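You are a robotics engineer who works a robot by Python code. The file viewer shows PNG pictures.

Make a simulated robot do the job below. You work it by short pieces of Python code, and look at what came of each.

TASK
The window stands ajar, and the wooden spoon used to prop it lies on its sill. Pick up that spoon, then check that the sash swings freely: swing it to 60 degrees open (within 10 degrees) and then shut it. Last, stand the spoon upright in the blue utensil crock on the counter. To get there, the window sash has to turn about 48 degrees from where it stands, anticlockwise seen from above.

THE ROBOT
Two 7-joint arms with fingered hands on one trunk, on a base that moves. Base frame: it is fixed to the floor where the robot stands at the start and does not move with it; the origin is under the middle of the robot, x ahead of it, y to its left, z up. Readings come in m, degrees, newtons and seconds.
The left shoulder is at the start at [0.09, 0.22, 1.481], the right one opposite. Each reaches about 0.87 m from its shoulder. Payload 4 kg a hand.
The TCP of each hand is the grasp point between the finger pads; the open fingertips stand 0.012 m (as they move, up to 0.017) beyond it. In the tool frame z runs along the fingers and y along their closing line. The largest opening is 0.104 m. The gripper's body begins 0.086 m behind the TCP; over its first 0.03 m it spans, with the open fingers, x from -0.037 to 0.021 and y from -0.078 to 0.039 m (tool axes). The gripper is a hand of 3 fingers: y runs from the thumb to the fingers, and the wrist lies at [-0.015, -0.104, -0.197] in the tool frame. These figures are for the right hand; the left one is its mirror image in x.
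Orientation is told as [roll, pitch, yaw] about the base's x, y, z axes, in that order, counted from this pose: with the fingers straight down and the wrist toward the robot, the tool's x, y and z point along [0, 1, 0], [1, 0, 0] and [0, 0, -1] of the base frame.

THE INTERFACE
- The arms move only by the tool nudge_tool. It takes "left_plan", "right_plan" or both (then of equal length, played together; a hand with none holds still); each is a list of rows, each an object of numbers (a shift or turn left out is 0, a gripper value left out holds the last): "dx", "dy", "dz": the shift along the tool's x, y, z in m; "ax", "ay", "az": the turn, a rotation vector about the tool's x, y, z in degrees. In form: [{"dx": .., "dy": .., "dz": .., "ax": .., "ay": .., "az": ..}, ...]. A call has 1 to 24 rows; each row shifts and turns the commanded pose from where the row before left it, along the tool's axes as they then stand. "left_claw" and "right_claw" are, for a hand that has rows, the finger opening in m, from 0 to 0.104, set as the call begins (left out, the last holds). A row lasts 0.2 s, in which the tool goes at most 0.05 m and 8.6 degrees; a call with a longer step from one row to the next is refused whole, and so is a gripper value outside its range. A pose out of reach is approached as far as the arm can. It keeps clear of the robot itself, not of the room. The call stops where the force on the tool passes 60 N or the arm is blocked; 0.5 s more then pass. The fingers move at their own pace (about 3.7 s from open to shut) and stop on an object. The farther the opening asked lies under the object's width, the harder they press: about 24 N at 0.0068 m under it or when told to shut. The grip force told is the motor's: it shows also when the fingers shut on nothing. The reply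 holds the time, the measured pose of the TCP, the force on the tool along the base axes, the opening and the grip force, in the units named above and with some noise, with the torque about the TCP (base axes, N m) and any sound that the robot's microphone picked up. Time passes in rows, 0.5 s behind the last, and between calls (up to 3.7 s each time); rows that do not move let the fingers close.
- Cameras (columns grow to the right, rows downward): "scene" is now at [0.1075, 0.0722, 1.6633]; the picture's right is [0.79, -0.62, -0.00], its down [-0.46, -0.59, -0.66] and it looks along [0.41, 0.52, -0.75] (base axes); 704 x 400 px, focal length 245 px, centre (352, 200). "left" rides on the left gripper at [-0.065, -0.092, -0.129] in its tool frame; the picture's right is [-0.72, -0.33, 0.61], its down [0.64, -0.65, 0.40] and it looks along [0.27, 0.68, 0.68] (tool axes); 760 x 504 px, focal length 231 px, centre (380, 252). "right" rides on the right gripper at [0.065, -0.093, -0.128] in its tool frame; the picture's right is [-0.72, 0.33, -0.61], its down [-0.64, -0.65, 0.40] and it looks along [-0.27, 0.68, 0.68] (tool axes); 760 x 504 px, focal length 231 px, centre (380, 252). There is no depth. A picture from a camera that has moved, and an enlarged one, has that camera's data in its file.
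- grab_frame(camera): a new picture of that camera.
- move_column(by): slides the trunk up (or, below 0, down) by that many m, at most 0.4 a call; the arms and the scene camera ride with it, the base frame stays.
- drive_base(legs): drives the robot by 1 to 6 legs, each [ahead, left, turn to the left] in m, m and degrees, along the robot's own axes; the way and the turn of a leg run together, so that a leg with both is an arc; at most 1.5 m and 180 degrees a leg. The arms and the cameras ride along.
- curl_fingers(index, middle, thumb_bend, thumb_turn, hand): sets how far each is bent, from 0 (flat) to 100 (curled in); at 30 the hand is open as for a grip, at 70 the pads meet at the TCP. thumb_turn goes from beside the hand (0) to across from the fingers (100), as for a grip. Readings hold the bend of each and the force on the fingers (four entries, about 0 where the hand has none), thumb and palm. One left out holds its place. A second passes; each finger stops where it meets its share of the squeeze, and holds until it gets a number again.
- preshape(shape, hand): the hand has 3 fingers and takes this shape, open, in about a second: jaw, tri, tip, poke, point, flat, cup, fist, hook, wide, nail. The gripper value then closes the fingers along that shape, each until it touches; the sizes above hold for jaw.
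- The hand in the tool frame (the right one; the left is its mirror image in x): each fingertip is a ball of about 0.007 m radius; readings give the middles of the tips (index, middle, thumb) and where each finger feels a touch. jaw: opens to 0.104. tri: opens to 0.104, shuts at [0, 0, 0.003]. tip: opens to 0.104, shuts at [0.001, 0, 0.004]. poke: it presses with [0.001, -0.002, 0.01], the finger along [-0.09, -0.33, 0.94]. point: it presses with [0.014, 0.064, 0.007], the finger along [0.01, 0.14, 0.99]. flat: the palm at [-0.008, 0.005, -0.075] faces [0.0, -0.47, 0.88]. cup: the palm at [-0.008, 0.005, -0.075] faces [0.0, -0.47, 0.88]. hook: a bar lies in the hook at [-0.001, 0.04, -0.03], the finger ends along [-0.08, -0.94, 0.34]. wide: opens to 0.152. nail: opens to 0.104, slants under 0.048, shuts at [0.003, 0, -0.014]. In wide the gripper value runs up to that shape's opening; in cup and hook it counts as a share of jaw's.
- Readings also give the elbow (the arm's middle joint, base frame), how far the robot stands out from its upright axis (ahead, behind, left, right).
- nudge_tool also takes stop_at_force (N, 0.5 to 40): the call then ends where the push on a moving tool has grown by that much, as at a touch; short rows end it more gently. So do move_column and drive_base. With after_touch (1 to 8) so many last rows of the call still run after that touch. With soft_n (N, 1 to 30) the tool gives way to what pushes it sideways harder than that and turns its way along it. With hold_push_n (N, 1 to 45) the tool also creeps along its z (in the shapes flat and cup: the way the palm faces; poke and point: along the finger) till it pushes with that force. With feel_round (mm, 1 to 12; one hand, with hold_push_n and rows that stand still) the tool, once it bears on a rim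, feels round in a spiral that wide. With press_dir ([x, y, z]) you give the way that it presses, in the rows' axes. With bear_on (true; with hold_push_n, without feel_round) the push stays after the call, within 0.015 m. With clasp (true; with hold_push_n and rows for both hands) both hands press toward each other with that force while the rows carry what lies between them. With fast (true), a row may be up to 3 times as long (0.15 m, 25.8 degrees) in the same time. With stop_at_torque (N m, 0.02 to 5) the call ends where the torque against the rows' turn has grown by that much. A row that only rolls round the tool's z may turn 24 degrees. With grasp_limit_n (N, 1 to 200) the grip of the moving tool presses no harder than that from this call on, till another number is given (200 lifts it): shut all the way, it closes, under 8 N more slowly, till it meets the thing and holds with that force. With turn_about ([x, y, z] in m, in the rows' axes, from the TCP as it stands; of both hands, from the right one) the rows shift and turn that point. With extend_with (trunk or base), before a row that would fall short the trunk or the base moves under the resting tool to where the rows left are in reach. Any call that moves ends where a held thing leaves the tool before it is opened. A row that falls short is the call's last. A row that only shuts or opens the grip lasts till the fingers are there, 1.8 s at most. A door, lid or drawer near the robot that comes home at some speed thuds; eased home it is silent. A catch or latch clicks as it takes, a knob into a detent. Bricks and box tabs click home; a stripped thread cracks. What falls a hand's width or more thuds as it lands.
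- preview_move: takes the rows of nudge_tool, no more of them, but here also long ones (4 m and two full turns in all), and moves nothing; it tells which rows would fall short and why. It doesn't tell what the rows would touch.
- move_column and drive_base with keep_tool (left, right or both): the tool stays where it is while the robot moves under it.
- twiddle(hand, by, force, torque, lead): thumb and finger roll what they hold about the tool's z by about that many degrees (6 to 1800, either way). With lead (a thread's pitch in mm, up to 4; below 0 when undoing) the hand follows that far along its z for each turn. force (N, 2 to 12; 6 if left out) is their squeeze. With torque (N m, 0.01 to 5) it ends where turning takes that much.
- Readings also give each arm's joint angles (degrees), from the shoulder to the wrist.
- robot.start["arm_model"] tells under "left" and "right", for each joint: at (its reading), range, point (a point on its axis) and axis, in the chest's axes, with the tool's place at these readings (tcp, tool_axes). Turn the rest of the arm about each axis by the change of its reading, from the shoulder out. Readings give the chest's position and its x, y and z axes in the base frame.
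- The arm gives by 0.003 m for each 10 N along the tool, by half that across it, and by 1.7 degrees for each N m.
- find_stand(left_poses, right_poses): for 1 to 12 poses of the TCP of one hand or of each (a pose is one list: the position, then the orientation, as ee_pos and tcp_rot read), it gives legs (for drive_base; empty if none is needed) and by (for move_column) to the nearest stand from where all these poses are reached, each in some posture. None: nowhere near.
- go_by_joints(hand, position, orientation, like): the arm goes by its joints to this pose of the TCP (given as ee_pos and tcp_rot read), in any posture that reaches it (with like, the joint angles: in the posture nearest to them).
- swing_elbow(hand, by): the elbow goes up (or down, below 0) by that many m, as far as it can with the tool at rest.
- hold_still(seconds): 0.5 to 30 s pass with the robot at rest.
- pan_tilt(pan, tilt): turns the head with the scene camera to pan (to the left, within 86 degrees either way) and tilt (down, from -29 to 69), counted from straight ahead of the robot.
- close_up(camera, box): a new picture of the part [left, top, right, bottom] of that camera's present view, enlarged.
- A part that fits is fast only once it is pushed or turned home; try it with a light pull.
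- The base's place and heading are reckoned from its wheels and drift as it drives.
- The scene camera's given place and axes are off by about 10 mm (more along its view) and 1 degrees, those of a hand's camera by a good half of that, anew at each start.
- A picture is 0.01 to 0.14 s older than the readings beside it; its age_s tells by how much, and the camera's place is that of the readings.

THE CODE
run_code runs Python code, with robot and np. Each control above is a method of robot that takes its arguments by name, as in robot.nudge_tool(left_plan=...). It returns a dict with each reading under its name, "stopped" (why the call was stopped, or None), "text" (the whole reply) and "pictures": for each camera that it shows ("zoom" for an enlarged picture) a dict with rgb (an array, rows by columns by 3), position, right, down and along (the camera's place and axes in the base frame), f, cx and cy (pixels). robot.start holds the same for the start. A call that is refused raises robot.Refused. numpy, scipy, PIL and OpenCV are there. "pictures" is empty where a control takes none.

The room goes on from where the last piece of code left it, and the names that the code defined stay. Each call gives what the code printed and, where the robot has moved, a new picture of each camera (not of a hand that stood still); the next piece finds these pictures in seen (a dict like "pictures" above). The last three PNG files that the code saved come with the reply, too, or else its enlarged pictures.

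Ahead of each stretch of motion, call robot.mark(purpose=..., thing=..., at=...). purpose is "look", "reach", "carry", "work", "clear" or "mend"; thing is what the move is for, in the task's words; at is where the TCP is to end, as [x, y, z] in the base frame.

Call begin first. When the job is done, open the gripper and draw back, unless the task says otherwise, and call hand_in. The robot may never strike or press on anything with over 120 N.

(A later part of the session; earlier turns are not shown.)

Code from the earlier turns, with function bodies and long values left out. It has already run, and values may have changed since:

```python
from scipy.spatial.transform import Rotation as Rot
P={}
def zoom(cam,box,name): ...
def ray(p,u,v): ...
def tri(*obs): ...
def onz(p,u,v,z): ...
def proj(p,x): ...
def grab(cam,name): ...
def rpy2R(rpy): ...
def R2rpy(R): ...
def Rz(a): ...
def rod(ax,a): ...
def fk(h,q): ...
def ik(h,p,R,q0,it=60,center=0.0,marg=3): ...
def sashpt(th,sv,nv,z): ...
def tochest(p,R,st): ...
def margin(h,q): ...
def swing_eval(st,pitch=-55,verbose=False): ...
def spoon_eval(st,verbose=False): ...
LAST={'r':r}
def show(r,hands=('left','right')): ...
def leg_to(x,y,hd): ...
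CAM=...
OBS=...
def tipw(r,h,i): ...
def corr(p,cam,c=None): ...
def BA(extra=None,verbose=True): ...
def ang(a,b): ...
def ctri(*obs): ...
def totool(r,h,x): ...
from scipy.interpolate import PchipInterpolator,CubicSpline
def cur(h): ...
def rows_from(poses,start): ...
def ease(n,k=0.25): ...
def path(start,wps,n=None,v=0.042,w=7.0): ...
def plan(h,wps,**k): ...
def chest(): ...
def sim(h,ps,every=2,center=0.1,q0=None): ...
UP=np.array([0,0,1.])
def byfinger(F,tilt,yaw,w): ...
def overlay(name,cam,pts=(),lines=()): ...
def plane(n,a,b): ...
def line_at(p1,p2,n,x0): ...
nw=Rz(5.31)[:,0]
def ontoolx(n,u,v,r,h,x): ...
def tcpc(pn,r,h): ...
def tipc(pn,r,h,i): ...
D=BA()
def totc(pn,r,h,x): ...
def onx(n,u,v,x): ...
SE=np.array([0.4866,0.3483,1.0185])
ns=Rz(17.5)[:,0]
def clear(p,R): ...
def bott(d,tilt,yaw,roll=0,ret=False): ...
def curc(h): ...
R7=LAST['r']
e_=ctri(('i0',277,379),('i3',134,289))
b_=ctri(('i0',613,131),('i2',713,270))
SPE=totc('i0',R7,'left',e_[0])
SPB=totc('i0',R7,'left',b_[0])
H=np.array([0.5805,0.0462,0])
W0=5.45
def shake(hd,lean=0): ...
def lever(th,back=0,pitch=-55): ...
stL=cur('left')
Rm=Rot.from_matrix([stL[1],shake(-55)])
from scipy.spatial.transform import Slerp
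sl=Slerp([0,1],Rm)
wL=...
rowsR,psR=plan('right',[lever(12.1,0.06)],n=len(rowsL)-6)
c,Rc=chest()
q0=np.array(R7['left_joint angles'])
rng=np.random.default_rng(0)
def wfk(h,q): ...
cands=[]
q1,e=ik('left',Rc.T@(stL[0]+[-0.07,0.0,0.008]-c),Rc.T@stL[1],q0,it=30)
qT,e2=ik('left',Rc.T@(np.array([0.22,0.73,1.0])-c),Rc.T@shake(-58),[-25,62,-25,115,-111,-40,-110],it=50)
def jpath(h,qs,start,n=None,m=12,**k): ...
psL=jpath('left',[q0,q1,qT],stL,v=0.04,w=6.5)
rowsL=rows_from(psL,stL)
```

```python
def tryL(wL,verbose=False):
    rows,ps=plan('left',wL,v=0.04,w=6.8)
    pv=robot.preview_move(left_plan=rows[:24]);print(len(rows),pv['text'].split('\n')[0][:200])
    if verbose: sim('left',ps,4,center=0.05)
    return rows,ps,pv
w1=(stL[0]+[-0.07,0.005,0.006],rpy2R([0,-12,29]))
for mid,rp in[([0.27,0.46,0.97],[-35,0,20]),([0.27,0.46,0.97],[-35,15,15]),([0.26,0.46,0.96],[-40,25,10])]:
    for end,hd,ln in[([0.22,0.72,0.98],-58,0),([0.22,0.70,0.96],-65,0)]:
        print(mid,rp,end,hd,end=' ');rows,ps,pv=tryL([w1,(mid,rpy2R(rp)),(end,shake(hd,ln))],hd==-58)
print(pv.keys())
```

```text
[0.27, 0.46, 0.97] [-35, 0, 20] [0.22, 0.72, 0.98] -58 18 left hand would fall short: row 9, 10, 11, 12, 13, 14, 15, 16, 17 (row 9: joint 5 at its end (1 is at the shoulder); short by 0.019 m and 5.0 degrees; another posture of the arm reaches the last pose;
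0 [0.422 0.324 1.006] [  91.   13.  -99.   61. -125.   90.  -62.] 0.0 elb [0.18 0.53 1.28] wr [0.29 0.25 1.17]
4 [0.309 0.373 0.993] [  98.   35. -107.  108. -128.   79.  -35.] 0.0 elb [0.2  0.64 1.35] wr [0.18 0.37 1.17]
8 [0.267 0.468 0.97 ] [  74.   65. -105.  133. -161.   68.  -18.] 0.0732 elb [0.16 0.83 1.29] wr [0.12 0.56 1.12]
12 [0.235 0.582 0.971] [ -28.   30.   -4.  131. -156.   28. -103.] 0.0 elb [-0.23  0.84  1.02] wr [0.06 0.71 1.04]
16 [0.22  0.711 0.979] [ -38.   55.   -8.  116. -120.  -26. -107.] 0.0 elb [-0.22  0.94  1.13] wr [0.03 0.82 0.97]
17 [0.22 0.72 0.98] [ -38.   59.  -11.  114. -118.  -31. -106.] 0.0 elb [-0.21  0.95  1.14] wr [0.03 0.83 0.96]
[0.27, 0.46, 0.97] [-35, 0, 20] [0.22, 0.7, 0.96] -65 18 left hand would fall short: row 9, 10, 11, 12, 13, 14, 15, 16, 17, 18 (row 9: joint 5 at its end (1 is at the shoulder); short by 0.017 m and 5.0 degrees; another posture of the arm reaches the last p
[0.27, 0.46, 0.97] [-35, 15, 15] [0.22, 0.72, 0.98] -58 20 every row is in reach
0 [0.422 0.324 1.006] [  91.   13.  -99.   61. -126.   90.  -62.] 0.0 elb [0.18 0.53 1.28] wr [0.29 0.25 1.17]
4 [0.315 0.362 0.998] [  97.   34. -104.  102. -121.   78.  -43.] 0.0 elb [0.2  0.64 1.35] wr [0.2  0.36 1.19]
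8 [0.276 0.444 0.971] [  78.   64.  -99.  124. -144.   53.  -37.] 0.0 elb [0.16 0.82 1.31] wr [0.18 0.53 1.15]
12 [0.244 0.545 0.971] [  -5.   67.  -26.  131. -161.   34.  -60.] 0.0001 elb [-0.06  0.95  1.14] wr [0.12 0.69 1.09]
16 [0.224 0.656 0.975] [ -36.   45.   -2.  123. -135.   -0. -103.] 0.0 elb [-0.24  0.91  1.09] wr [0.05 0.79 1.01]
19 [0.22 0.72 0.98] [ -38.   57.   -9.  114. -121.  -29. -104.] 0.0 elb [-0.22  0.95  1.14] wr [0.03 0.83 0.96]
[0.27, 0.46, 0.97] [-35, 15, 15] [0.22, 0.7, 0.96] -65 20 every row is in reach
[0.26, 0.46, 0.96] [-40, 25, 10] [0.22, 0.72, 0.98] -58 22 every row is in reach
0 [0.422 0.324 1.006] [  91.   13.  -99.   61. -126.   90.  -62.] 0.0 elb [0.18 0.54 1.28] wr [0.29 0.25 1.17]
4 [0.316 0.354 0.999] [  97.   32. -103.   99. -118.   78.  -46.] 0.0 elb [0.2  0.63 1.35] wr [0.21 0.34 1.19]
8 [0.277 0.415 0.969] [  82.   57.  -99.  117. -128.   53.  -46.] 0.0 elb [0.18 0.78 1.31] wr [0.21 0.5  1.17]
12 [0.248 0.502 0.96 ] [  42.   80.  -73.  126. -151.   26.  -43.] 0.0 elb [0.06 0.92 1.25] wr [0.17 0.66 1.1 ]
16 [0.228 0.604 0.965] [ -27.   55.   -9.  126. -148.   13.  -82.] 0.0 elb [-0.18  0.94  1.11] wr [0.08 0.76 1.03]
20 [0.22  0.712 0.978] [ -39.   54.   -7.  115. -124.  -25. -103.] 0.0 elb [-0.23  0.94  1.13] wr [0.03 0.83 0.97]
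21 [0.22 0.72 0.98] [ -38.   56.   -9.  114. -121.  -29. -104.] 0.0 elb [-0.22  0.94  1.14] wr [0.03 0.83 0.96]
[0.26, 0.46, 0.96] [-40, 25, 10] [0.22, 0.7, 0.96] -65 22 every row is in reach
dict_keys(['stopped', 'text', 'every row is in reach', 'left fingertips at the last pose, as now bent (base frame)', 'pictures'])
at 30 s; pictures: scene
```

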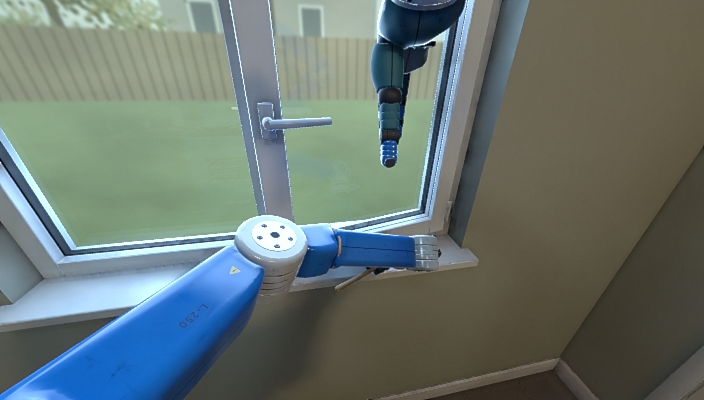

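```python
rows,ps,pv=tryL([w1,([0.26,0.46,0.96],rpy2R([-40,25,10])),([0.22,0.72,0.98],shake(-58))])
if 'every row is in reach' in pv['text']:
    robot.mark(purpose="carry",thing="wooden spoon",at=ps[-1][0].tolist())
    show(robot.nudge_tool(left_plan=rows))
    R8=LAST['r'];print(R8['left_fingertips'])
    zoom('scene',[245,85,415,175],'j1');zoom('right',[220,0,400,130],'j2');CAM['j1']=('scene',1);CAM['j2']=('right',1)
```

```text
22 every row is in reach
t 35.7 stopped None base [-0.2528, 0.4622, -13.0] chest [-0.2508, 0.4664, 1.2754]
left ee_pos=[0.2201, 0.7185, 0.9773] tcp_rot=[-90.5, 0.2, 32.1] ft_force=[1.2, 0.9, 0.1] moment=[0.02, 0.01, 0.0] width=0.0054 grasp_force=13.7 finger forces=[8.5, 3.6, 0.0, 0.0, 12.3, 0.0] joint angles=[-39.5, 44.5, -1.4, 114.8, -144.3, -20.5, -87.0] elbow=[-0.2551, 0.913, 1.0955]
right ee_pos=[0.1793, 0.3752, 1.4347] tcp_rot=[0.0, 0.1, -12.8] ft_force=[0.5, 0.4, 0.0] moment=[-0.01, 0.01, 0.0] width=0.1037 grasp_force=0.0 finger forces=[0.1, 0.0, 0.1, 0.1, 0.0, 0.0] joint angles=[123.1, 49.1, -59.9, 99.4, 95.7, -105.1, 79.0] elbow=[-0.0105, 0.0962, 1.5105]
  > left_touch: [[-0.0058, 0.0004, 0.0046], [0.0102, 0.0014, 0.0034], [-0.0006, -0.0094, 0.0029]]
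  > left joints allow a turn about the tool's z of: [120.0, -60.0]
[[-0.0061, 0.0046, 0.0033], [0.01, 0.0059, 0.003], [-0.0008, -0.0154, 0.0028]]
j1 (400, 704, 3) {'f': 1016.4, 'cx': 443.1, 'cy': 489.9}
j2 (504, 760, 3) {'f': 895.8, 'cx': 651.4, 'cy': 977.0}
at 36 s; pictures: scene, left, j1.png, j2.png
```

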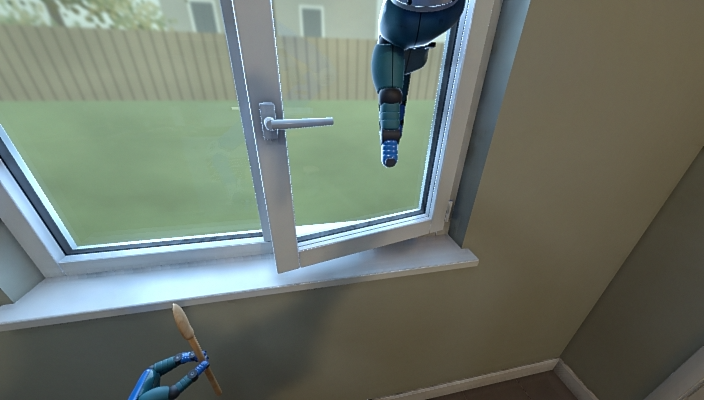

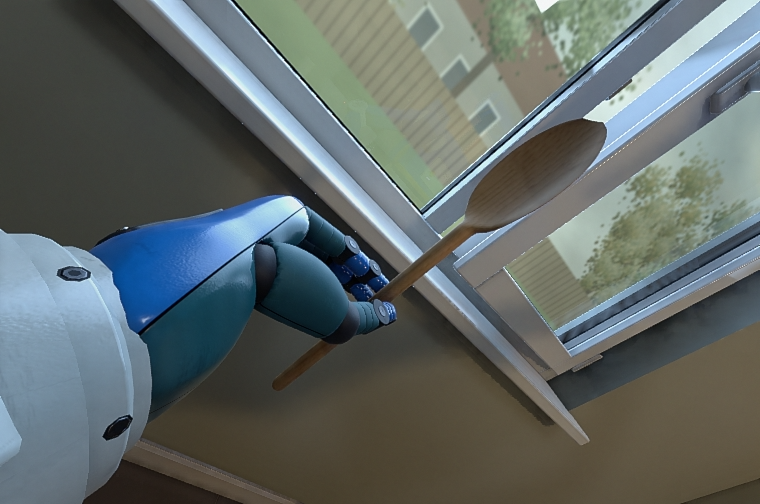

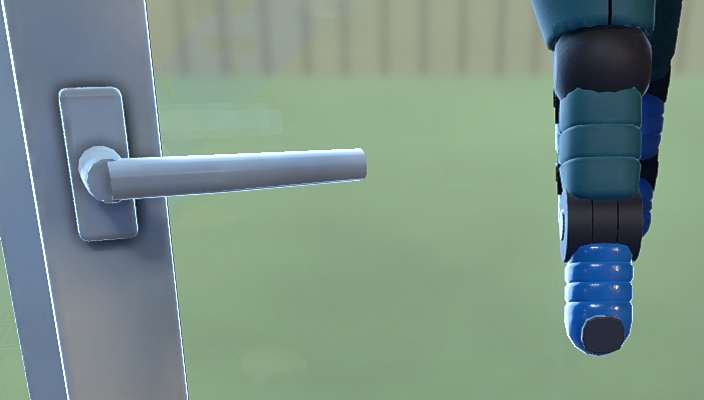

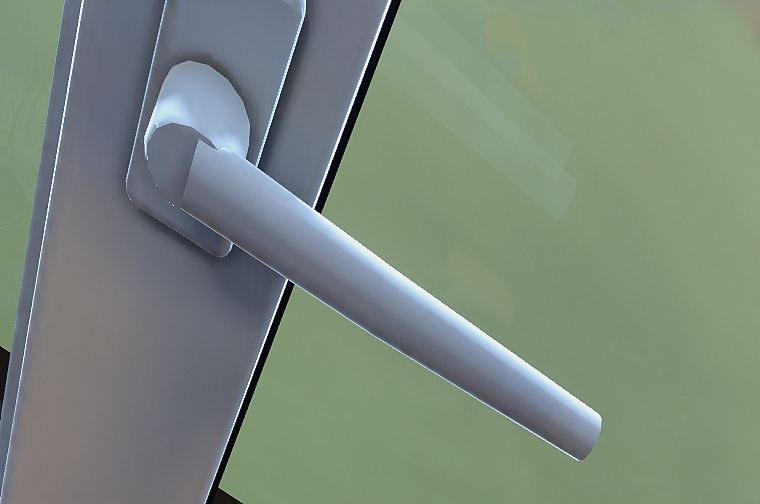

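```python
st=curc('right')
ps=path(st,[lever(12.1,0.06),lever(12.1,-0.002)],v=0.035,w=6);rows=rows_from(ps,st);print(len(rows))
pv=robot.preview_move(right_plan=rows);print(pv['text'])
if 'every row is in reach' in pv['text']:
    robot.mark(purpose="reach",thing="window sash handle",at=ps[-1][0].tolist())
    show(robot.nudge_tool(right_plan=rows,right_claw=0.045))
    R9=LAST['r'];print(R9['right_fingertips'])
    zoom('scene',[245,85,365,165],'k1');zoom('right',[280,190,480,390],'k2');CAM['k1']=('scene',1);CAM['k2']=('right',1)
    print(ps[-1][0],tcpc('k2',R9,'right'))
    tips=[tipc('k2',R9,'right',i) for i in range(3)]
    for n,cn in(('k1','scene'),('k2','right')):overlay(n,cn,tips+[tcpc('k2',R9,'right')],[(D['ltip'],D['lhub'])])
```

```text
15
every row is in reach
right fingertips at the last pose, as now bent (base frame): [[0.429, 0.512, 1.463], [0.435, 0.496, 1.463], [0.366, 0.486, 1.367]]
t 39.8 stopped None base [-0.2527, 0.4622, -13.0] chest [-0.2509, 0.4664, 1.2764]
left ee_pos=[0.2199, 0.7186, 0.9773] tcp_rot=[-90.4, 0.2, 32.1] ft_force=[0.2, -0.3, -0.2] moment=[0.04, 0.0, 0.01] width=0.0052 grasp_force=14.1 finger forces=[7.8, 4.5, 0.0, 0.1, 12.2, 0.0] joint angles=[-39.5, 44.5, -1.5, 114.8, -144.3, -20.7, -87.0] elbow=[-0.2577, 0.9081, 1.0963]
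right ee_pos=[0.3964, 0.4926, 1.4179] tcp_rot=[0.2, -54.9, 17.6] ft_force=[0.4, 0.6, 0.1] moment=[0.04, 0.0, 0.01] width=0.0452 grasp_force=0.0 finger forces=[0.1, 0.1, 0.1, 0.1, 0.1, 0.0] joint angles=[105.8, 37.5, -71.5, 98.7, 21.0, -54.3, 87.3] elbow=[0.0631, 0.1163, 1.4172]
  > left_touch: [[-0.0068, 0.0014, 0.0044], [0.0108, 0.001, 0.003], [-0.0014, -0.0098, 0.0027]]
  > right joints allow a turn about the tool's z of: [120.0, -140.0]
[[0.0054, 0.0305, 0.0033], [-0.0118, 0.0305, 0.0036], [0.0, -0.031, 0.0028]]
k1 (400, 704, 3) {'f': 1227.2, 'cx': 587.0, 'cy': 575.0}
k2 (504, 760, 3) {'f': 582.3, 'cx': 380.0, 'cy': 156.2}
[0.3981547  0.49720854 1.41585285] [0.39658864 0.49415932 1.41935724]
at 40 s; pictures: scene, right, k1.png, k2.png
```

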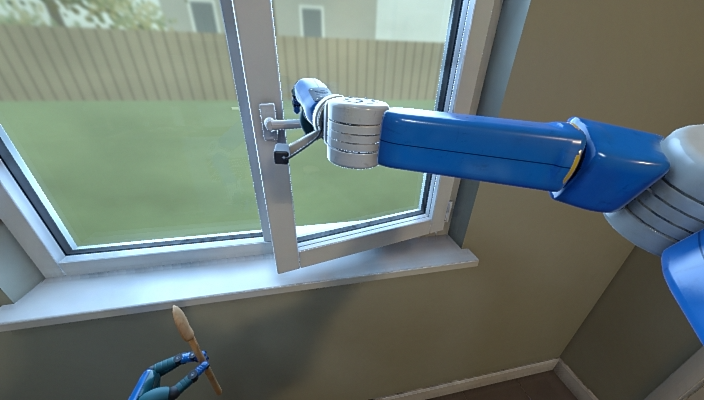

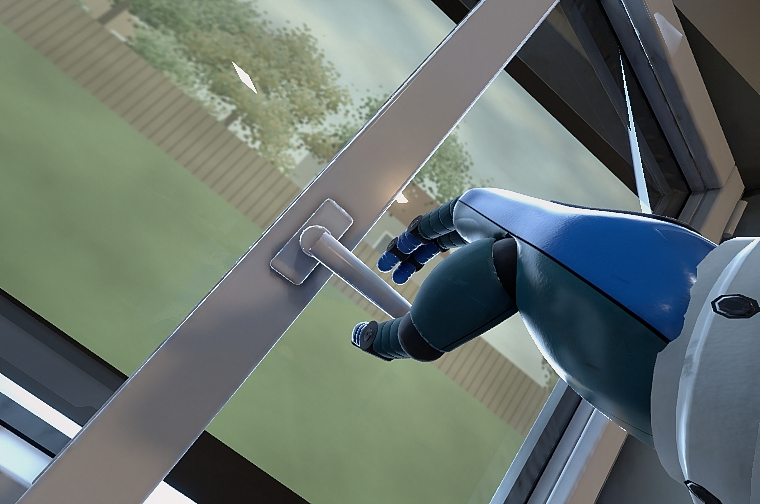

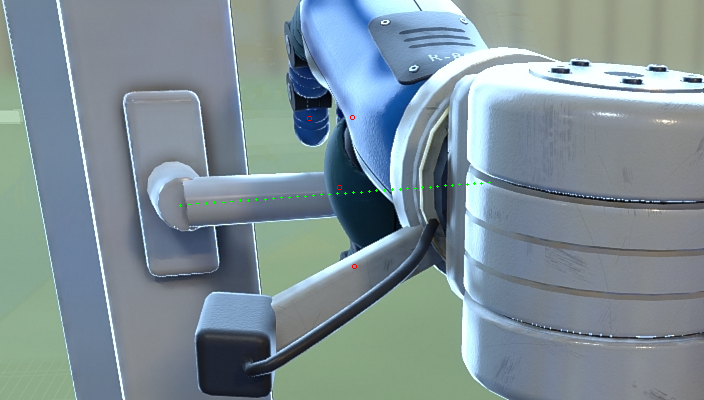

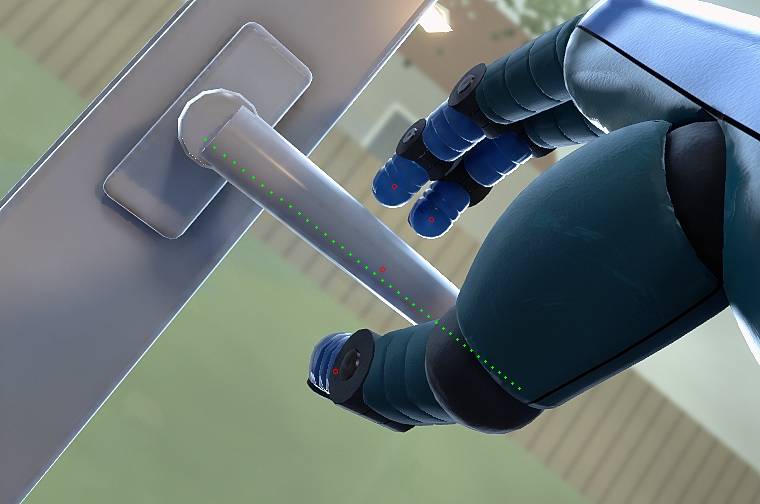

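```python
st=curc('right')
x=line_at(plane('k2',(222,133),(430,297)),plane('j2',(220,195),(585,435)),Rz(17.55)[:,1],st[0]);print('lever in tool',(st[1].T@(x-st[0])).round(4))
tg=st[0]+0.003*ns-0.001*UP
rows=rows_from([(tg,st[1])],st)+[{}]*6
robot.mark(purpose="reach",thing="window sash handle",at=tg.tolist())
show(robot.nudge_tool(right_plan=rows,right_claw=0.0,grasp_limit_n=20))
R10=LAST['r'];print(R10['right_fingertips'])
```

```text
lever in tool [ 0.     -0.0051 -0.0103]
t 41.9 stopped None base [-0.2528, 0.4622, -13.0] chest [-0.2493, 0.4679, 1.2764]
left ee_pos=[0.2211, 0.7196, 0.9772] tcp_rot=[-90.4, 0.3, 32.1] ft_force=[0.2, 0.1, 0.1] moment=[-0.01, 0.02, 0.02] width=0.0052 grasp_force=13.9 finger forces=[8.2, 3.9, 0.0, 0.0, 12.0, 0.0] joint angles=[-39.5, 44.5, -1.5, 114.8, -144.3, -20.6, -87.0] elbow=[-0.2577, 0.9081, 1.0963]
right ee_pos=[0.4029, 0.4968, 1.4132] tcp_rot=[0.1, -54.7, 17.5] ft_force=[2.5, 0.2, -1.6] moment=[0.01, -0.01, -0.01] width=0.0071 grasp_force=19.9 finger forces=[8.6, 1.9, 0.0, 0.1, 15.0, 0.0] joint angles=[105.5, 36.9, -71.7, 98.0, 20.8, -54.0, 87.3] elbow=[0.0662, 0.1162, 1.4141]
  > left_touch: [[-0.0071, 0.0014, 0.0044], [0.0103, 0.0005, 0.0032], [-0.0012, -0.0103, 0.0041]]
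  > right_touch: [[0.0052, 0.0074, -0.0036], [-0.0113, 0.0042, -0.0015], [0.0014, -0.0069, -0.0048]]
  > right joints allow a turn about the tool's z of: [120.0, -140.0]
[[0.0057, 0.0069, 0.0027], [-0.0113, 0.0082, 0.0031], [0.0004, -0.0086, 0.0018]]
at 42 s; pictures: scene, right
```

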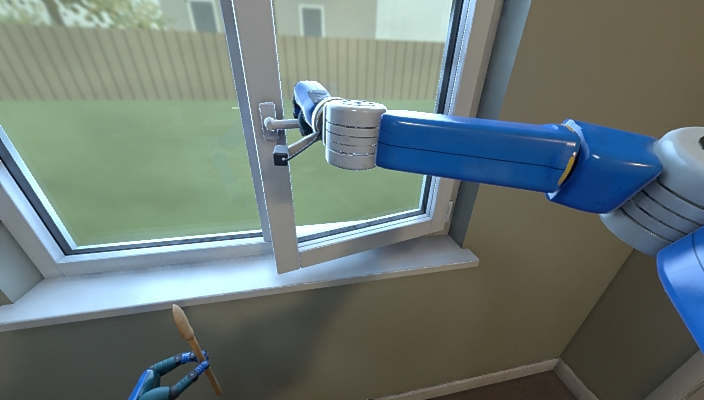

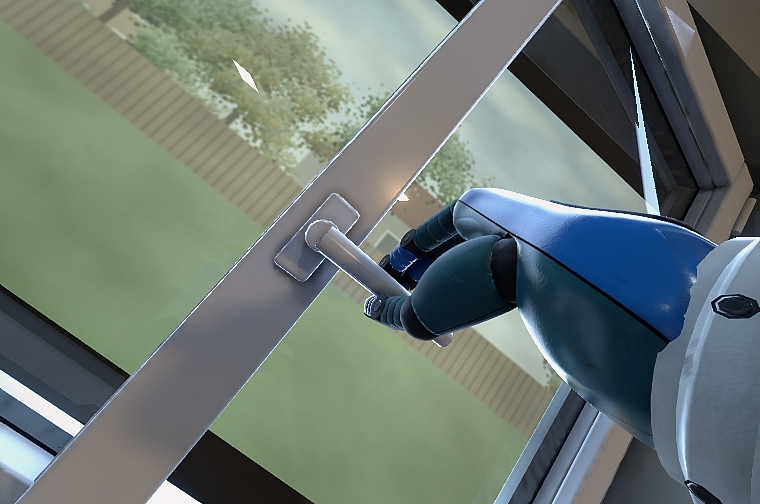

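```python
def arc(h,dth,n,k=None):
    st=cur(h);ps=[]
    for t in ease(n,min(0.5,2.5/n) if k is None else k):
        Rr=Rz(dth*t);ps.append((H+Rr@(st[0]-H),Rr@st[1]))
    return rows_from(ps,st),ps
def hand_angle(r):
    f=lambda p:np.degrees(np.arctan2(-(p[0]-H[0]),p[1]-H[1]))
    return 12.1+f(r['right_ee_pos'])-f(R10['right_ee_pos'])
def sashforce(r):
    th=hand_angle(r);print('angle',round(th,2),'force n,s,z',(Rz(-W0-th)@np.array(r['right_ft_force'])).round(1),'radius',np.linalg.norm((np.array(r['right_ee_pos'])-H)[:2]).round(4))
rows,ps=arc('right',12,8)
robot.mark(purpose="work",thing="window sash",at=arc('right',48,4)[1][-1][0].tolist())
rr=robot.nudge_tool(right_plan=rows);show(rr);sashforce(rr);print(rr['right_fingertips'])
```

```text
t 44.0 stopped None base [-0.2528, 0.4622, -13.0] chest [-0.2477, 0.4655, 1.2747]
left ee_pos=[0.2221, 0.7181, 0.9762] tcp_rot=[-90.4, 0.3, 32.1] ft_force=[-0.4, 0.1, 0.0] moment=[0.02, 0.01, -0.01] width=0.0052 grasp_force=14.0 finger forces=[8.1, 3.9, 0.0, 0.1, 12.0, 0.1] joint angles=[-39.8, 44.6, -1.2, 115.0, -144.2, -20.6, -86.9] elbow=[-0.2559, 0.9113, 1.0957]
right ee_pos=[0.3141, 0.4513, 1.4114] tcp_rot=[0.0, -54.9, 29.2] ft_force=[0.9, -1.2, -8.4] moment=[0.06, -0.08, -0.01] width=0.0058 grasp_force=19.7 finger forces=[9.8, 1.3, 0.0, 0.1, 19.2, 0.0] joint angles=[100.7, 55.2, -67.2, 118.9, 24.2, -44.8, 87.0] elbow=[0.0093, 0.0272, 1.4096]
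  > left_touch: [[-0.0069, 0.0012, 0.0033], [0.0101, 0.0009, 0.003], [-0.0009, -0.0097, 0.003]]
  > right_touch: [[0.005, 0.0059, -0.0065], [-0.0109, 0.0034, -0.0038], [0.0007, -0.008, -0.0083]]
  > right joints allow a turn about the tool's z of: [120.0, -340.0]
angle 23.92 force n,s,z [ 0.2 -1.5 -8.4] radius 0.4848
[[0.0051, 0.0047, 0.0024], [-0.0104, 0.0056, 0.0024], [0.0003, -0.0083, 0.0023]]
at 44 s; pictures: scene, right
```

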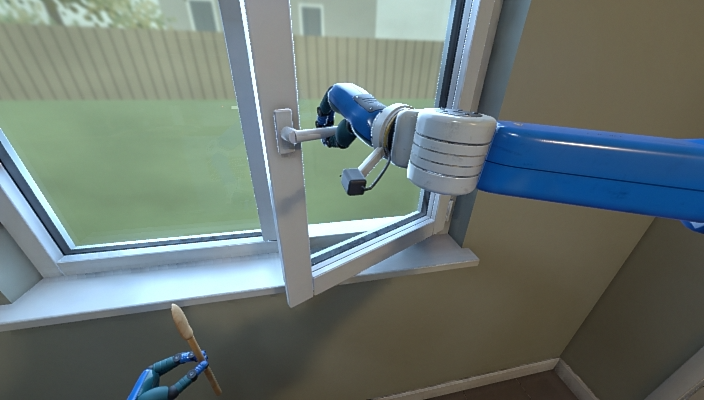

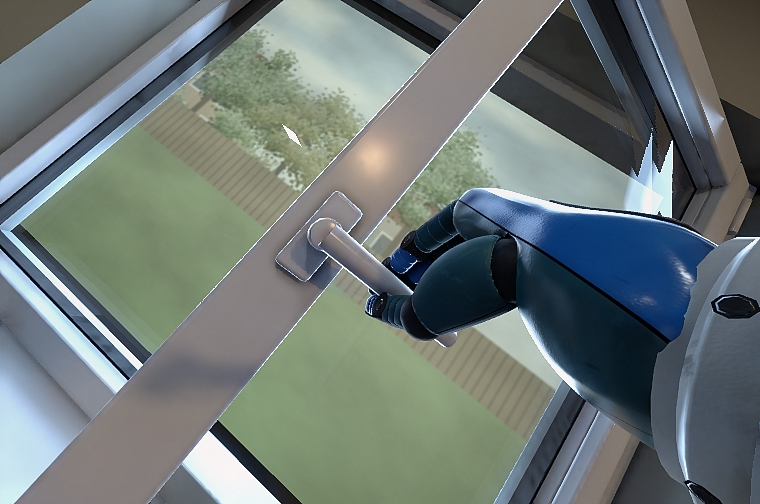

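```python
st=cur('right');rows,ps=arc('right',60.3-hand_angle(LAST['r']),18)
ps=[(p-UP*0.002*min(1,(i+1)/4),R) for i,(p,R) in enumerate(ps)];rows=rows_from(ps,st)
pv=robot.preview_move(right_plan=rows);print(pv['text'])
if 'every row is in reach' in pv['text']:
    robot.mark(purpose="work",thing="window sash",at=ps[-1][0].tolist())
    rr=robot.nudge_tool(right_plan=rows);show(rr);sashforce(rr);print(rr['right_fingertips'])
    R11=rr;grab('left','m3');CAM['m3']=('left',1)
```

```text
every row is in reach
right fingertips at the last pose, as now bent (base frame): [[0.119, 0.218, 1.416], [0.134, 0.212, 1.416], [0.121, 0.209, 1.405]]
t 48.1 stopped None base [-0.2527, 0.4622, -13.0] chest [-0.2487, 0.4636, 1.2746]
left ee_pos=[0.2214, 0.7151, 0.9769] tcp_rot=[-90.1, 0.2, 32.1] ft_force=[-0.2, 0.0, -0.7] moment=[0.0, 0.01, 0.0] width=0.0052 grasp_force=14.1 finger forces=[8.0, 3.9, 0.0, 0.0, 12.0, 0.0] joint angles=[-39.7, 44.6, -1.3, 114.9, -144.2, -20.6, -86.9] elbow=[-0.2584, 0.9107, 1.0923]
right ee_pos=[0.1252, 0.2072, 1.4104] tcp_rot=[0.1, -55.1, 65.8] ft_force=[7.6, -1.2, -5.2] moment=[0.11, 0.03, -0.01] width=0.0055 grasp_force=19.9 finger forces=[9.3, 0.3, 0.0, 0.0, 17.5, 0.0] joint angles=[112.2, 110.0, -96.9, 119.7, 19.9, 48.4, 95.2] elbow=[-0.2692, -0.0653, 1.4023]
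  > left_touch: [[-0.0069, 0.0008, 0.0039], [0.0103, 0.0007, 0.0029], [-0.0007, -0.0099, 0.003]]
  > right_touch: [[0.0052, 0.0072, -0.0075], [-0.0107, 0.0049, -0.0049], [-0.0013, -0.0071, -0.0089]]
  > right joints allow a turn about the tool's z of: [40.0, -300.0]
angle 61.11 force n,s,z [ 1.9 -7.5 -5.2] radius 0.4829
[[0.0051, 0.0047, 0.0024], [-0.0117, 0.0051, 0.0017], [-0.0016, -0.0071, 0.0]]
at 48 s; pictures: scene, right, m3.png
```

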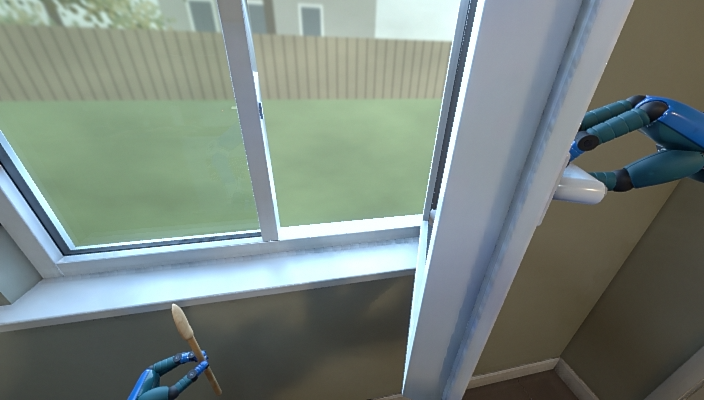

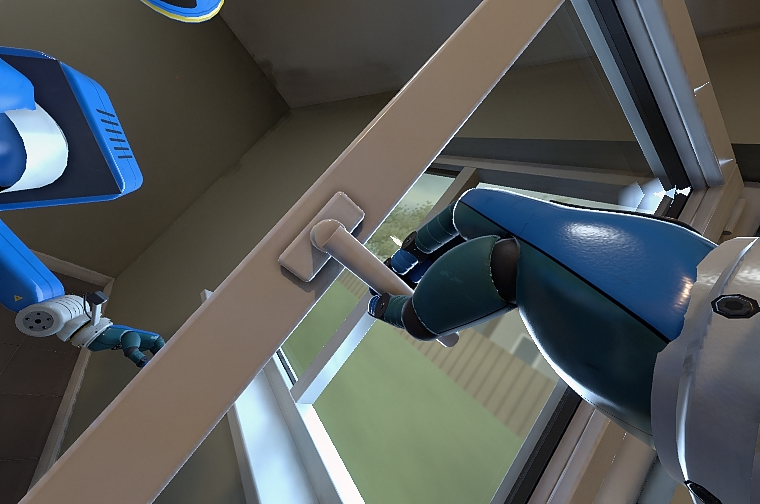

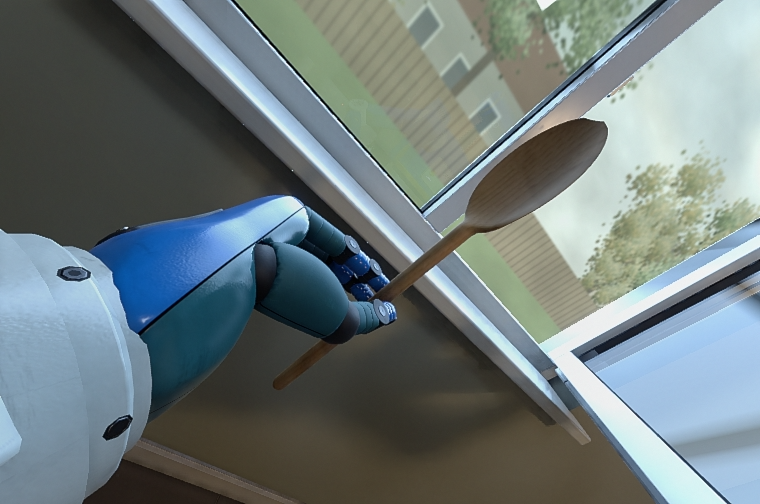

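```python
N,_=plane('m3',(549,355),(655,503));d=np.cross(N,UP);d*=np.sign(d[1]);print('sash angle from edge',np.degrees(np.arctan2(-d[0],d[1]))-W0)
P['m1']=seen['scene'];CAM['m1']=('scene',1);P['m2']=seen['right'];CAM['m2']=('right',1)
x=ctri(('m1',595,191),('m2',329,237));print(x,np.degrees(np.arctan2(-(x[0]-H)[0],(x[0]-H)[1]))-np.degrees(np.arctan2(-(D['lhub']-H)[0],(D['lhub']-H)[1]))+12.1)
zoom('scene',[200,50,320,140],'m4');zoom('scene',[520,90,704,230],'m5')
```

```text
sash angle from edge 41.69933544571416
(array([0.0685, 0.2172, 1.4187]), [0.0007, 0.0007]) 61.893848002141475
m4 (400, 704, 3) {'f': 1090.8, 'cx': 760.9, 'cy': 666.7}
m5 (400, 704, 3) {'f': 701.2, 'cx': -301.7, 'cy': 314.3}
at 48 s; pictures: m4.png, m5.png
```

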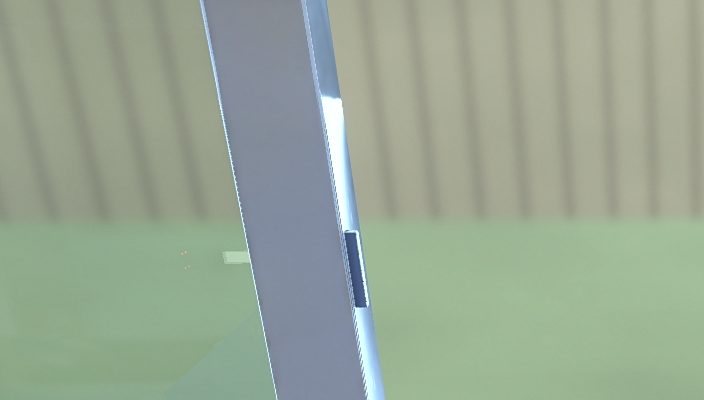

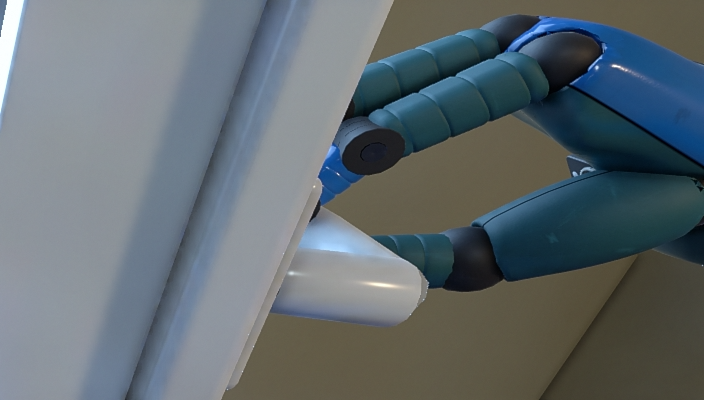

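```python
st=cur('right');th0=hand_angle(LAST['r'])
p10=np.array(R10['right_ee_pos']);p10[2]=1.4105;Rr10=rpy2R(R10['right_tcp_rot'])
def nomi(th): Rr=Rz(th-12.1);return H+Rr@(p10-H),Rr@Rr10
dp=st[0]-nomi(th0)[0];dr=Rot.from_matrix(st[1]@nomi(th0)[1].T).as_rotvec()
ps=[]
for t in ease(24,0.15):
    p,R=nomi(th0+(3.0-th0)*t);ps.append((p+dp*(1-t),Rot.from_rotvec(dr*(1-t)).as_matrix()@R))
rows=rows_from(ps,st)
pv=robot.preview_move(right_plan=rows);print(pv['text'])
if 'every row is in reach' in pv['text']:
    robot.mark(purpose="work",thing="window sash",at=nomi(0)[0].tolist())
    rr=robot.nudge_tool(right_plan=rows);show(rr);sashforce(rr);print(rr['right_fingertips'])
    R12=rr;zoom('left',[400,60,760,400],'n3');CAM['n3']=('left',1)
```

```text
every row is in reach
right fingertips at the last pose, as now bent (base frame): [[0.477, 0.529, 1.415], [0.48, 0.513, 1.416], [0.471, 0.521, 1.406]]
t 53.2 stopped None base [-0.2528, 0.4622, -13.0] chest [-0.2466, 0.4665, 1.275]
left ee_pos=[0.2223, 0.719, 0.9764] tcp_rot=[-90.0, 0.3, 32.1] ft_force=[0.4, 0.6, 0.4] moment=[-0.01, 0.0, 0.0] width=0.0056 grasp_force=14.4 finger forces=[7.5, 4.6, 0.1, 0.1, 11.9, 0.2] joint angles=[-39.8, 44.6, -1.3, 115.0, -144.3, -20.4, -87.1] elbow=[-0.255, 0.9089, 1.0981]
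right ee_pos=[0.4773, 0.5211, 1.4097] tcp_rot=[0.1, -54.6, 8.4] ft_force=[1.0, -3.1, -5.0] moment=[0.08, -0.07, -0.02] width=0.0052 grasp_force=19.3 finger forces=[9.9, 0.6, 0.0, 0.0, 17.9, 0.0] joint angles=[106.1, 21.1, -70.2, 75.0, 17.6, -56.1, 82.9] elbow=[0.0939, 0.201, 1.3952]
  > left_touch: [[-0.0071, 0.0009, 0.0028], [0.0101, 0.002, 0.003], [-0.0015, -0.0103, 0.0029]]
  > right_touch: [[0.0067, 0.005, -0.0055], [-0.0093, 0.0017, -0.0037], [-0.0001, -0.0072, -0.0097]]
  > right joints allow a turn about the tool's z of: [60.0, -50.0]
angle 2.85 force n,s,z [ 0.5 -3.2 -5. ] radius 0.486
[[0.0063, 0.0023, 0.0025], [-0.0113, 0.0043, 0.0009], [-0.0007, -0.0069, 0.0011]]
n3 (504, 760, 3) {'f': 342.5, 'cx': 196.7, 'cy': 284.6}
at 53 s; pictures: scene, right, n3.png
```

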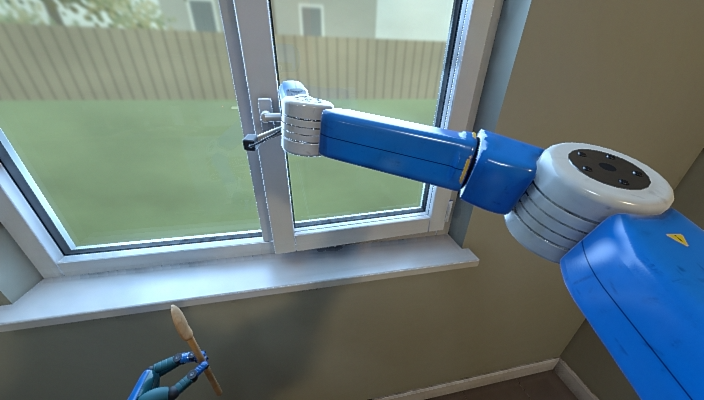

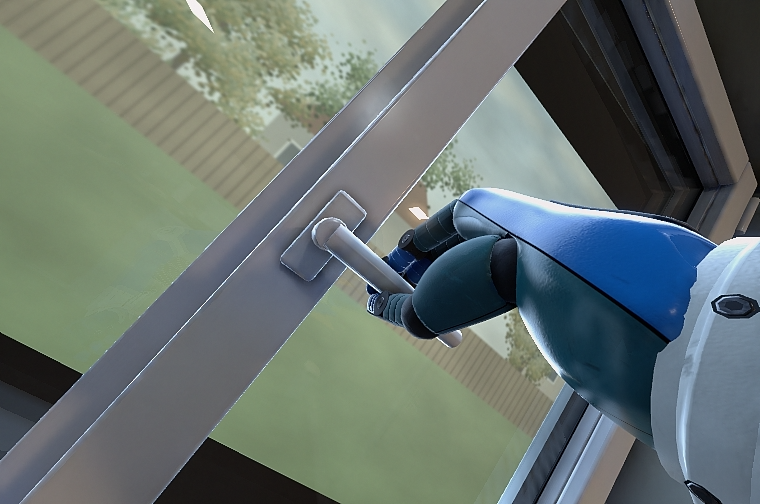

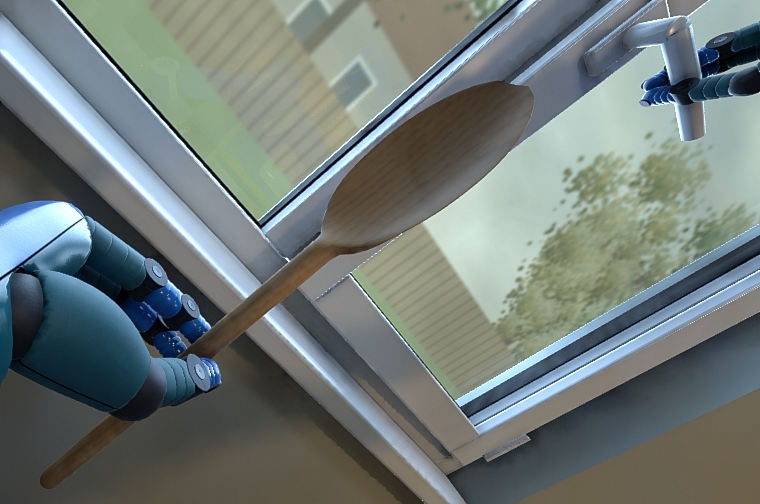

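```python
rows,ps=arc('right',-4.0,12,k=0.05)
robot.mark(purpose="work",thing="window sash",at=nomi(0)[0].tolist())
rr=robot.nudge_tool(right_plan=rows,stop_at_force=12);show(rr);sashforce(rr);print(rr['right_fingertips'])
R13=rr;zoom('scene',[230,190,470,280],'o1');zoom('left',[400,180,560,300],'o3');CAM['o3']=('left',1);CAM['o1']=('scene',1)
```

```text
t 56.2 stopped None base [-0.2528, 0.4622, -13.0] chest [-0.2509, 0.4661, 1.2755]
left ee_pos=[0.2204, 0.718, 0.9777] tcp_rot=[-90.1, 0.2, 32.1] ft_force=[0.5, 0.0, -1.2] moment=[0.01, -0.01, 0.0] width=0.0056 grasp_force=14.1 finger forces=[7.5, 4.5, 0.0, 0.0, 11.9, 0.0] joint angles=[-39.8, 44.6, -1.2, 115.1, -144.3, -20.3, -87.1] elbow=[-0.255, 0.9089, 1.0981]
right ee_pos=[0.5067, 0.528, 1.4103] tcp_rot=[0.2, -54.9, 4.5] ft_force=[-6.9, -4.0, -8.2] moment=[0.07, -0.19, 0.05] width=0.0047 grasp_force=20.3 finger forces=[1.6, 0.0, 0.1, 0.0, 21.8, 0.0] joint angles=[108.4, 14.5, -71.9, 62.2, 17.8, -53.8, 82.9] elbow=[0.0907, 0.2388, 1.395]
  > left_touch: [[-0.007, 0.0009, 0.0031], [0.0099, 0.0016, 0.0034], [-0.0006, -0.01, 0.0033]]
  > right_touch: [[0.0058, 0.0063, -0.0127], -, [0.0003, -0.0079, -0.0095]]
  > right joints allow a turn about the tool's z of: [30.0, -40.0]
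angle -0.7 force n,s,z [-7.2 -3.4 -8.2] radius 0.4874
[[0.0054, 0.0005, 0.0012], [-0.0105, 0.0031, 0.0], [-0.0011, -0.0077, 0.002]]
o1 (400, 704, 3) {'f': 719.9, 'cx': 357.9, 'cy': 97.3}
o3 (504, 760, 3) {'f': 970.5, 'cx': -40.0, 'cy': 302.4}
at 56 s; pictures: scene, right, o1.png, o3.png
```

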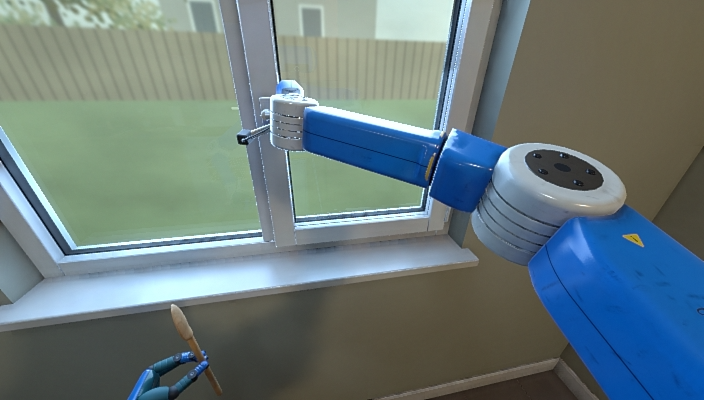

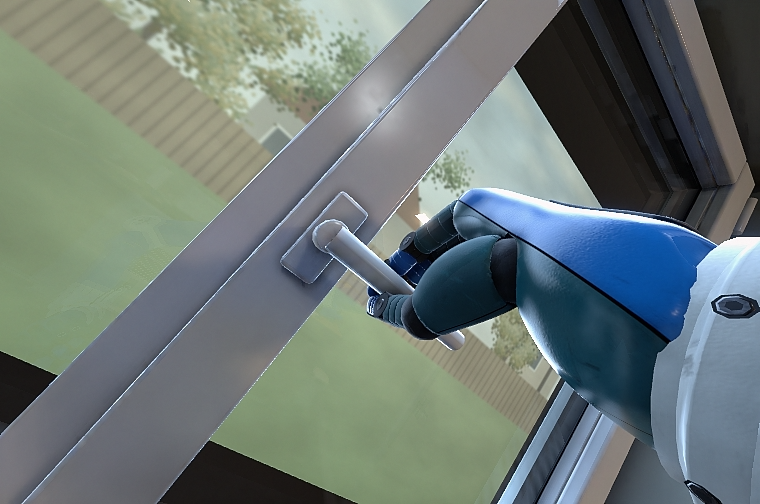

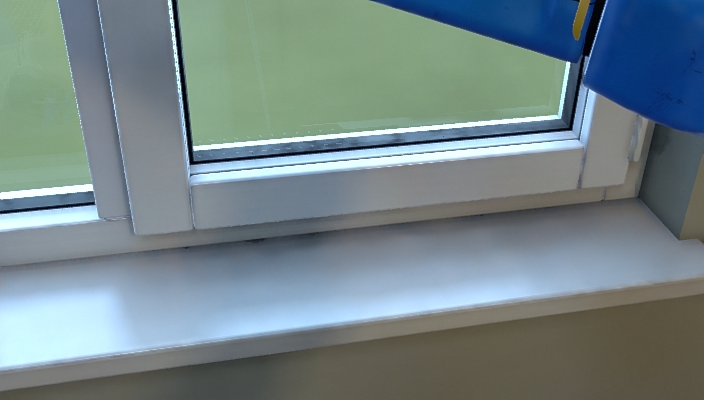

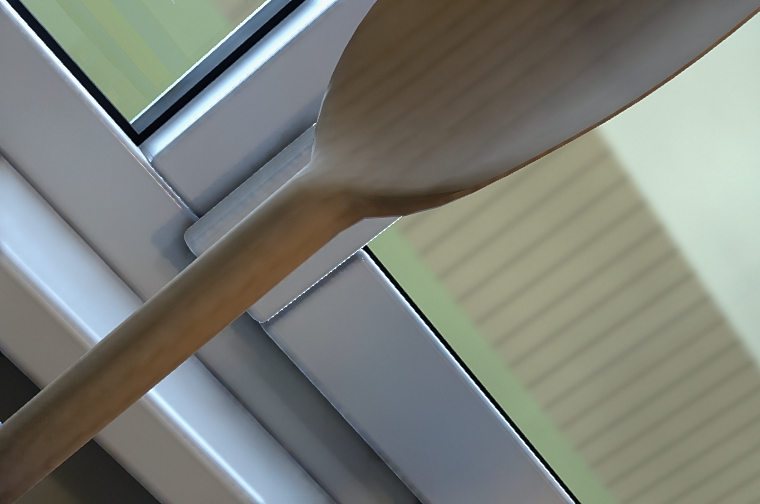

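```python
def angH(x): return np.degrees(np.arctan2(-(x-H)[0],(x-H)[1]))
x=ctri(('o1',193,230),('o3',263,322));print(x,'angle',angH(x[0])-angH(D['jointF'])+12.05)
pc=corr(P['o1'],'scene')
for uv,n in(((193,230),'jointF'),((133,235),'sashF'),((191,164),'glassF')):
    y=onz(pc,*uv,D[n][2]);y0=onz(corr(P['a1'],'scene'),*[o for o in OBS[n] if o[0]=='a1'][0][1:],D[n][2]);print(n,y,angH(y)-angH(y0)+12.05)
print(R13['text'])
zoom('left',[420,200,480,250],'o4');zoom('right',[230,150,480,380],'o5')
```

```text
(array([0.534 , 0.5573, 1.0194]), [0.0016, 0.0016]) angle 0.3815168771969226
jointF [0.5353 0.5565 1.0169] 0.314829242347642
sashF [0.5321 0.6193 1.0166] 0.06775341584377159
glassF [0.5692 0.5564 1.0796] 0.09704524780089763
time_s: 56.2
left_ee_pos: [0.2204, 0.718, 0.9777]
left_tcp_rot: [-90.1, 0.2, 32.1]
left_ft_force: [0.5, 0.0, -1.2]
left_moment: [0.01, -0.01, 0.0]
left_width: 0.0056
left_grasp_force: 14.1
left_shape: jaw
left_bend: [70.0, 70.0, 64.0, 100.0]
left_finger forces: [7.5, 4.5, 0.0, 0.0, 11.9, 0.0]
left_fingertips: [[-0.0065, 0.0064, 0.0041], [0.0098, 0.0071, 0.0042], [-0.0008, -0.0154, 0.0028]]
left_touch: [[-0.007, 0.0009, 0.0031], [0.0099, 0.0016, 0.0034], [-0.0006, -0.01, 0.0033]]
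left_joint angles: [-39.8, 44.6, -1.2, 115.1, -144.3, -20.3, -87.1]
left_elbow: [-0.255, 0.9089, 1.0981]
right_ee_pos: [0.5067, 0.528, 1.4103]
right_tcp_rot: [0.2, -54.9, 4.5]
right_ft_force: [-6.9, -4.0, -8.2]
right_moment: [0.07, -0.19, 0.05]
right_width: 0.0047
right_grasp_force: 20.3
right_shape: jaw
right_bend: [72.0, 72.0, 68.0, 100.0]
right_finger forces: [1.6, 0.0, 0.1, 0.0, 21.8, 0.0]
right_fingertips: [[0.0054, 0.0005, 0.0012], [-0.0105, 0.0031, 0.0], [-0.0011, -0.0077, 0.002]]
right_touch: [[0.0058, 0.0063, -0.0127], -, [0.0003, -0.0079, -0.0095]]
right_joint angles: [108.4, 14.5, -71.9, 62.2, 17.8, -53.8, 82.9]
right_elbow: [0.0907, 0.2388, 1.395]
right joints allow a turn about the tool's z of: [30.0, -40.0]
trunk travel left (down, up): [-0.691, 0.249]
robot x, y, heading: [-0.2528, 0.4622, -13.0]
stands out: [0.748, 0.34, 0.505, 0.315]
chest position: [-0.2509, 0.4661, 1.2755]
chest axes: [[0.9749, -0.2227, -0.0026], [0.2227, 0.9749, -0.0008], [0.0027, 0.0002, 1.0]]
head pan, tilt: [8.1, 28.0]
o4 (504, 760, 3) {'f': 2329.1, 'cx': -325.6, 'cy': 524.2}
o5 (504, 760, 3) {'f': 506.3, 'cx': 434.8, 'cy': 223.5}
at 56 s; pictures: o4.png, o5.png
```

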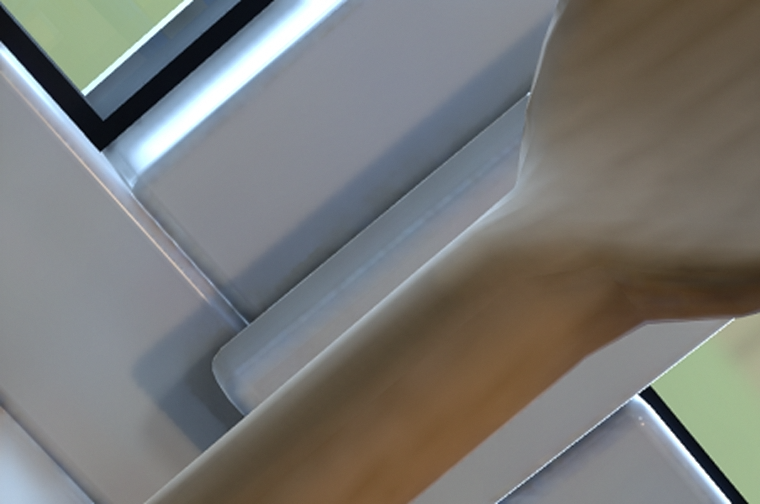

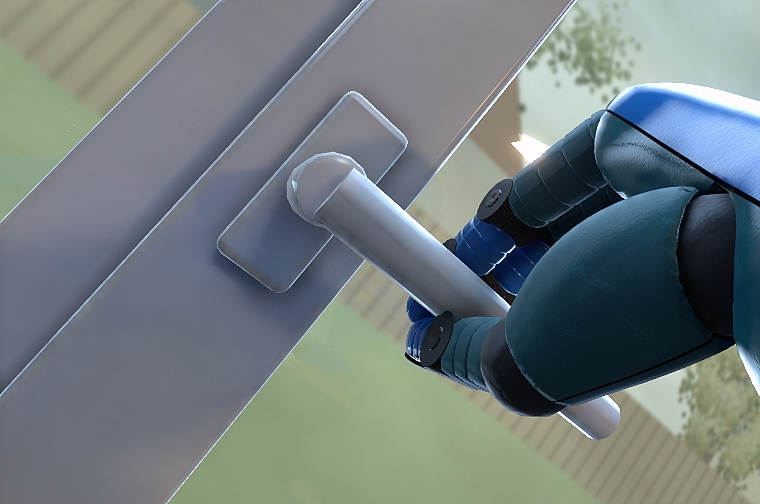

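```python
def rb(x,y,z): bx,by,bh=LAST['r']['robot x, y, heading'];return np.array([bx,by,0])+Rz(bh)@np.array([x,y,z])
st=cur('right');bh=-13
p1_=st[0]-0.004*st[1][:,2]
wps=[(st[0]-0.06*st[1][:,2],st[1]),([0.30,0.36,1.30],rpy2R([0,-42,10])),(rb(0.47,-0.25,1.0),rpy2R([0,-20,bh+30]))]
ps=[(st[0],st[1]),(st[0]-0.001*st[1][:,2],st[1]),(st[0]-0.002*st[1][:,2],st[1]),(p1_,st[1])]+path((p1_,st[1]),wps,n=20)
rows=rows_from(ps,st);print(len(rows),[round(np.linalg.norm([x['dx'],x['dy'],x['dz']]),3) for x in rows])
sim('right',ps,3)
pv=robot.preview_move(right_plan=rows);print(pv['text'])
```

```text
24 [np.float64(0.0), np.float64(0.001), np.float64(0.001), np.float64(0.002), np.float64(0.01), np.float64(0.031), np.float64(0.04), np.float64(0.042), np.float64(0.042), np.float64(0.042), np.float64(0.042), np.float64(0.042), np.float64(0.042), np.float64(0.042), np.float64(0.042), np.float64(0.042), np.float64(0.042), np.float64(0.042), np.float64(0.042), np.float64(0.042), np.float64(0.042), np.float64(0.042), np.float64(0.031), np.float64(0.01)]
0 [0.507 0.528 1.41 ] [108.  13. -71.  61.  17. -53.  82.] 0.0 elb [0.09 0.24 1.39] wr [0.29 0.49 1.44]
3 [0.503 0.528 1.413] [106.  13. -67.  62.  15. -55.  79.] 0.0 elb [0.1  0.24 1.38] wr [0.28 0.49 1.44]
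6 [0.433 0.516 1.44 ] [105.  22. -63.  82.  18. -67.  77.] 0.0 elb [0.09 0.19 1.39] wr [0.21 0.48 1.47]
9 [0.357 0.441 1.377] [ 95.  38. -61. 110.  22. -75.  79.] 0.0 elb [0.07 0.09 1.37] wr [0.14 0.4  1.43]
12 [0.3  0.36 1.3 ] [ 84.  55. -60. 129.  27. -71.  79.] 0.0 elb [0.01 0.   1.33] wr [0.1  0.31 1.38]
15 [0.244 0.283 1.218] [ 69.  73. -57. 141.  29. -59.  77.] 0.0 elb [-0.09 -0.06  1.31] wr [0.05 0.23 1.32]
18 [0.196 0.209 1.129] [ 47.  89. -52. 141.  24. -41.  73.] 0.0297 elb [-0.19 -0.09  1.3 ] wr [0.03 0.14 1.25]
21 [0.159 0.136 1.033] [ 26.  96. -50. 137.  13. -23.  74.] 0.0 elb [-0.24 -0.09  1.31] wr [-0.    0.07  1.18]
23 [0.149 0.113 1.   ] [ 21.  96. -50. 132.  11. -17.  72.] 0.0 elb [-0.25 -0.09  1.3 ] wr [-0.01  0.05  1.15]
every row is in reach
right fingertips at the last pose, as now bent (base frame): [[0.147, 0.12, 1.004], [0.153, 0.105, 1.006], [0.141, 0.112, 1.0]]
at 56 s; pictures: scene
```

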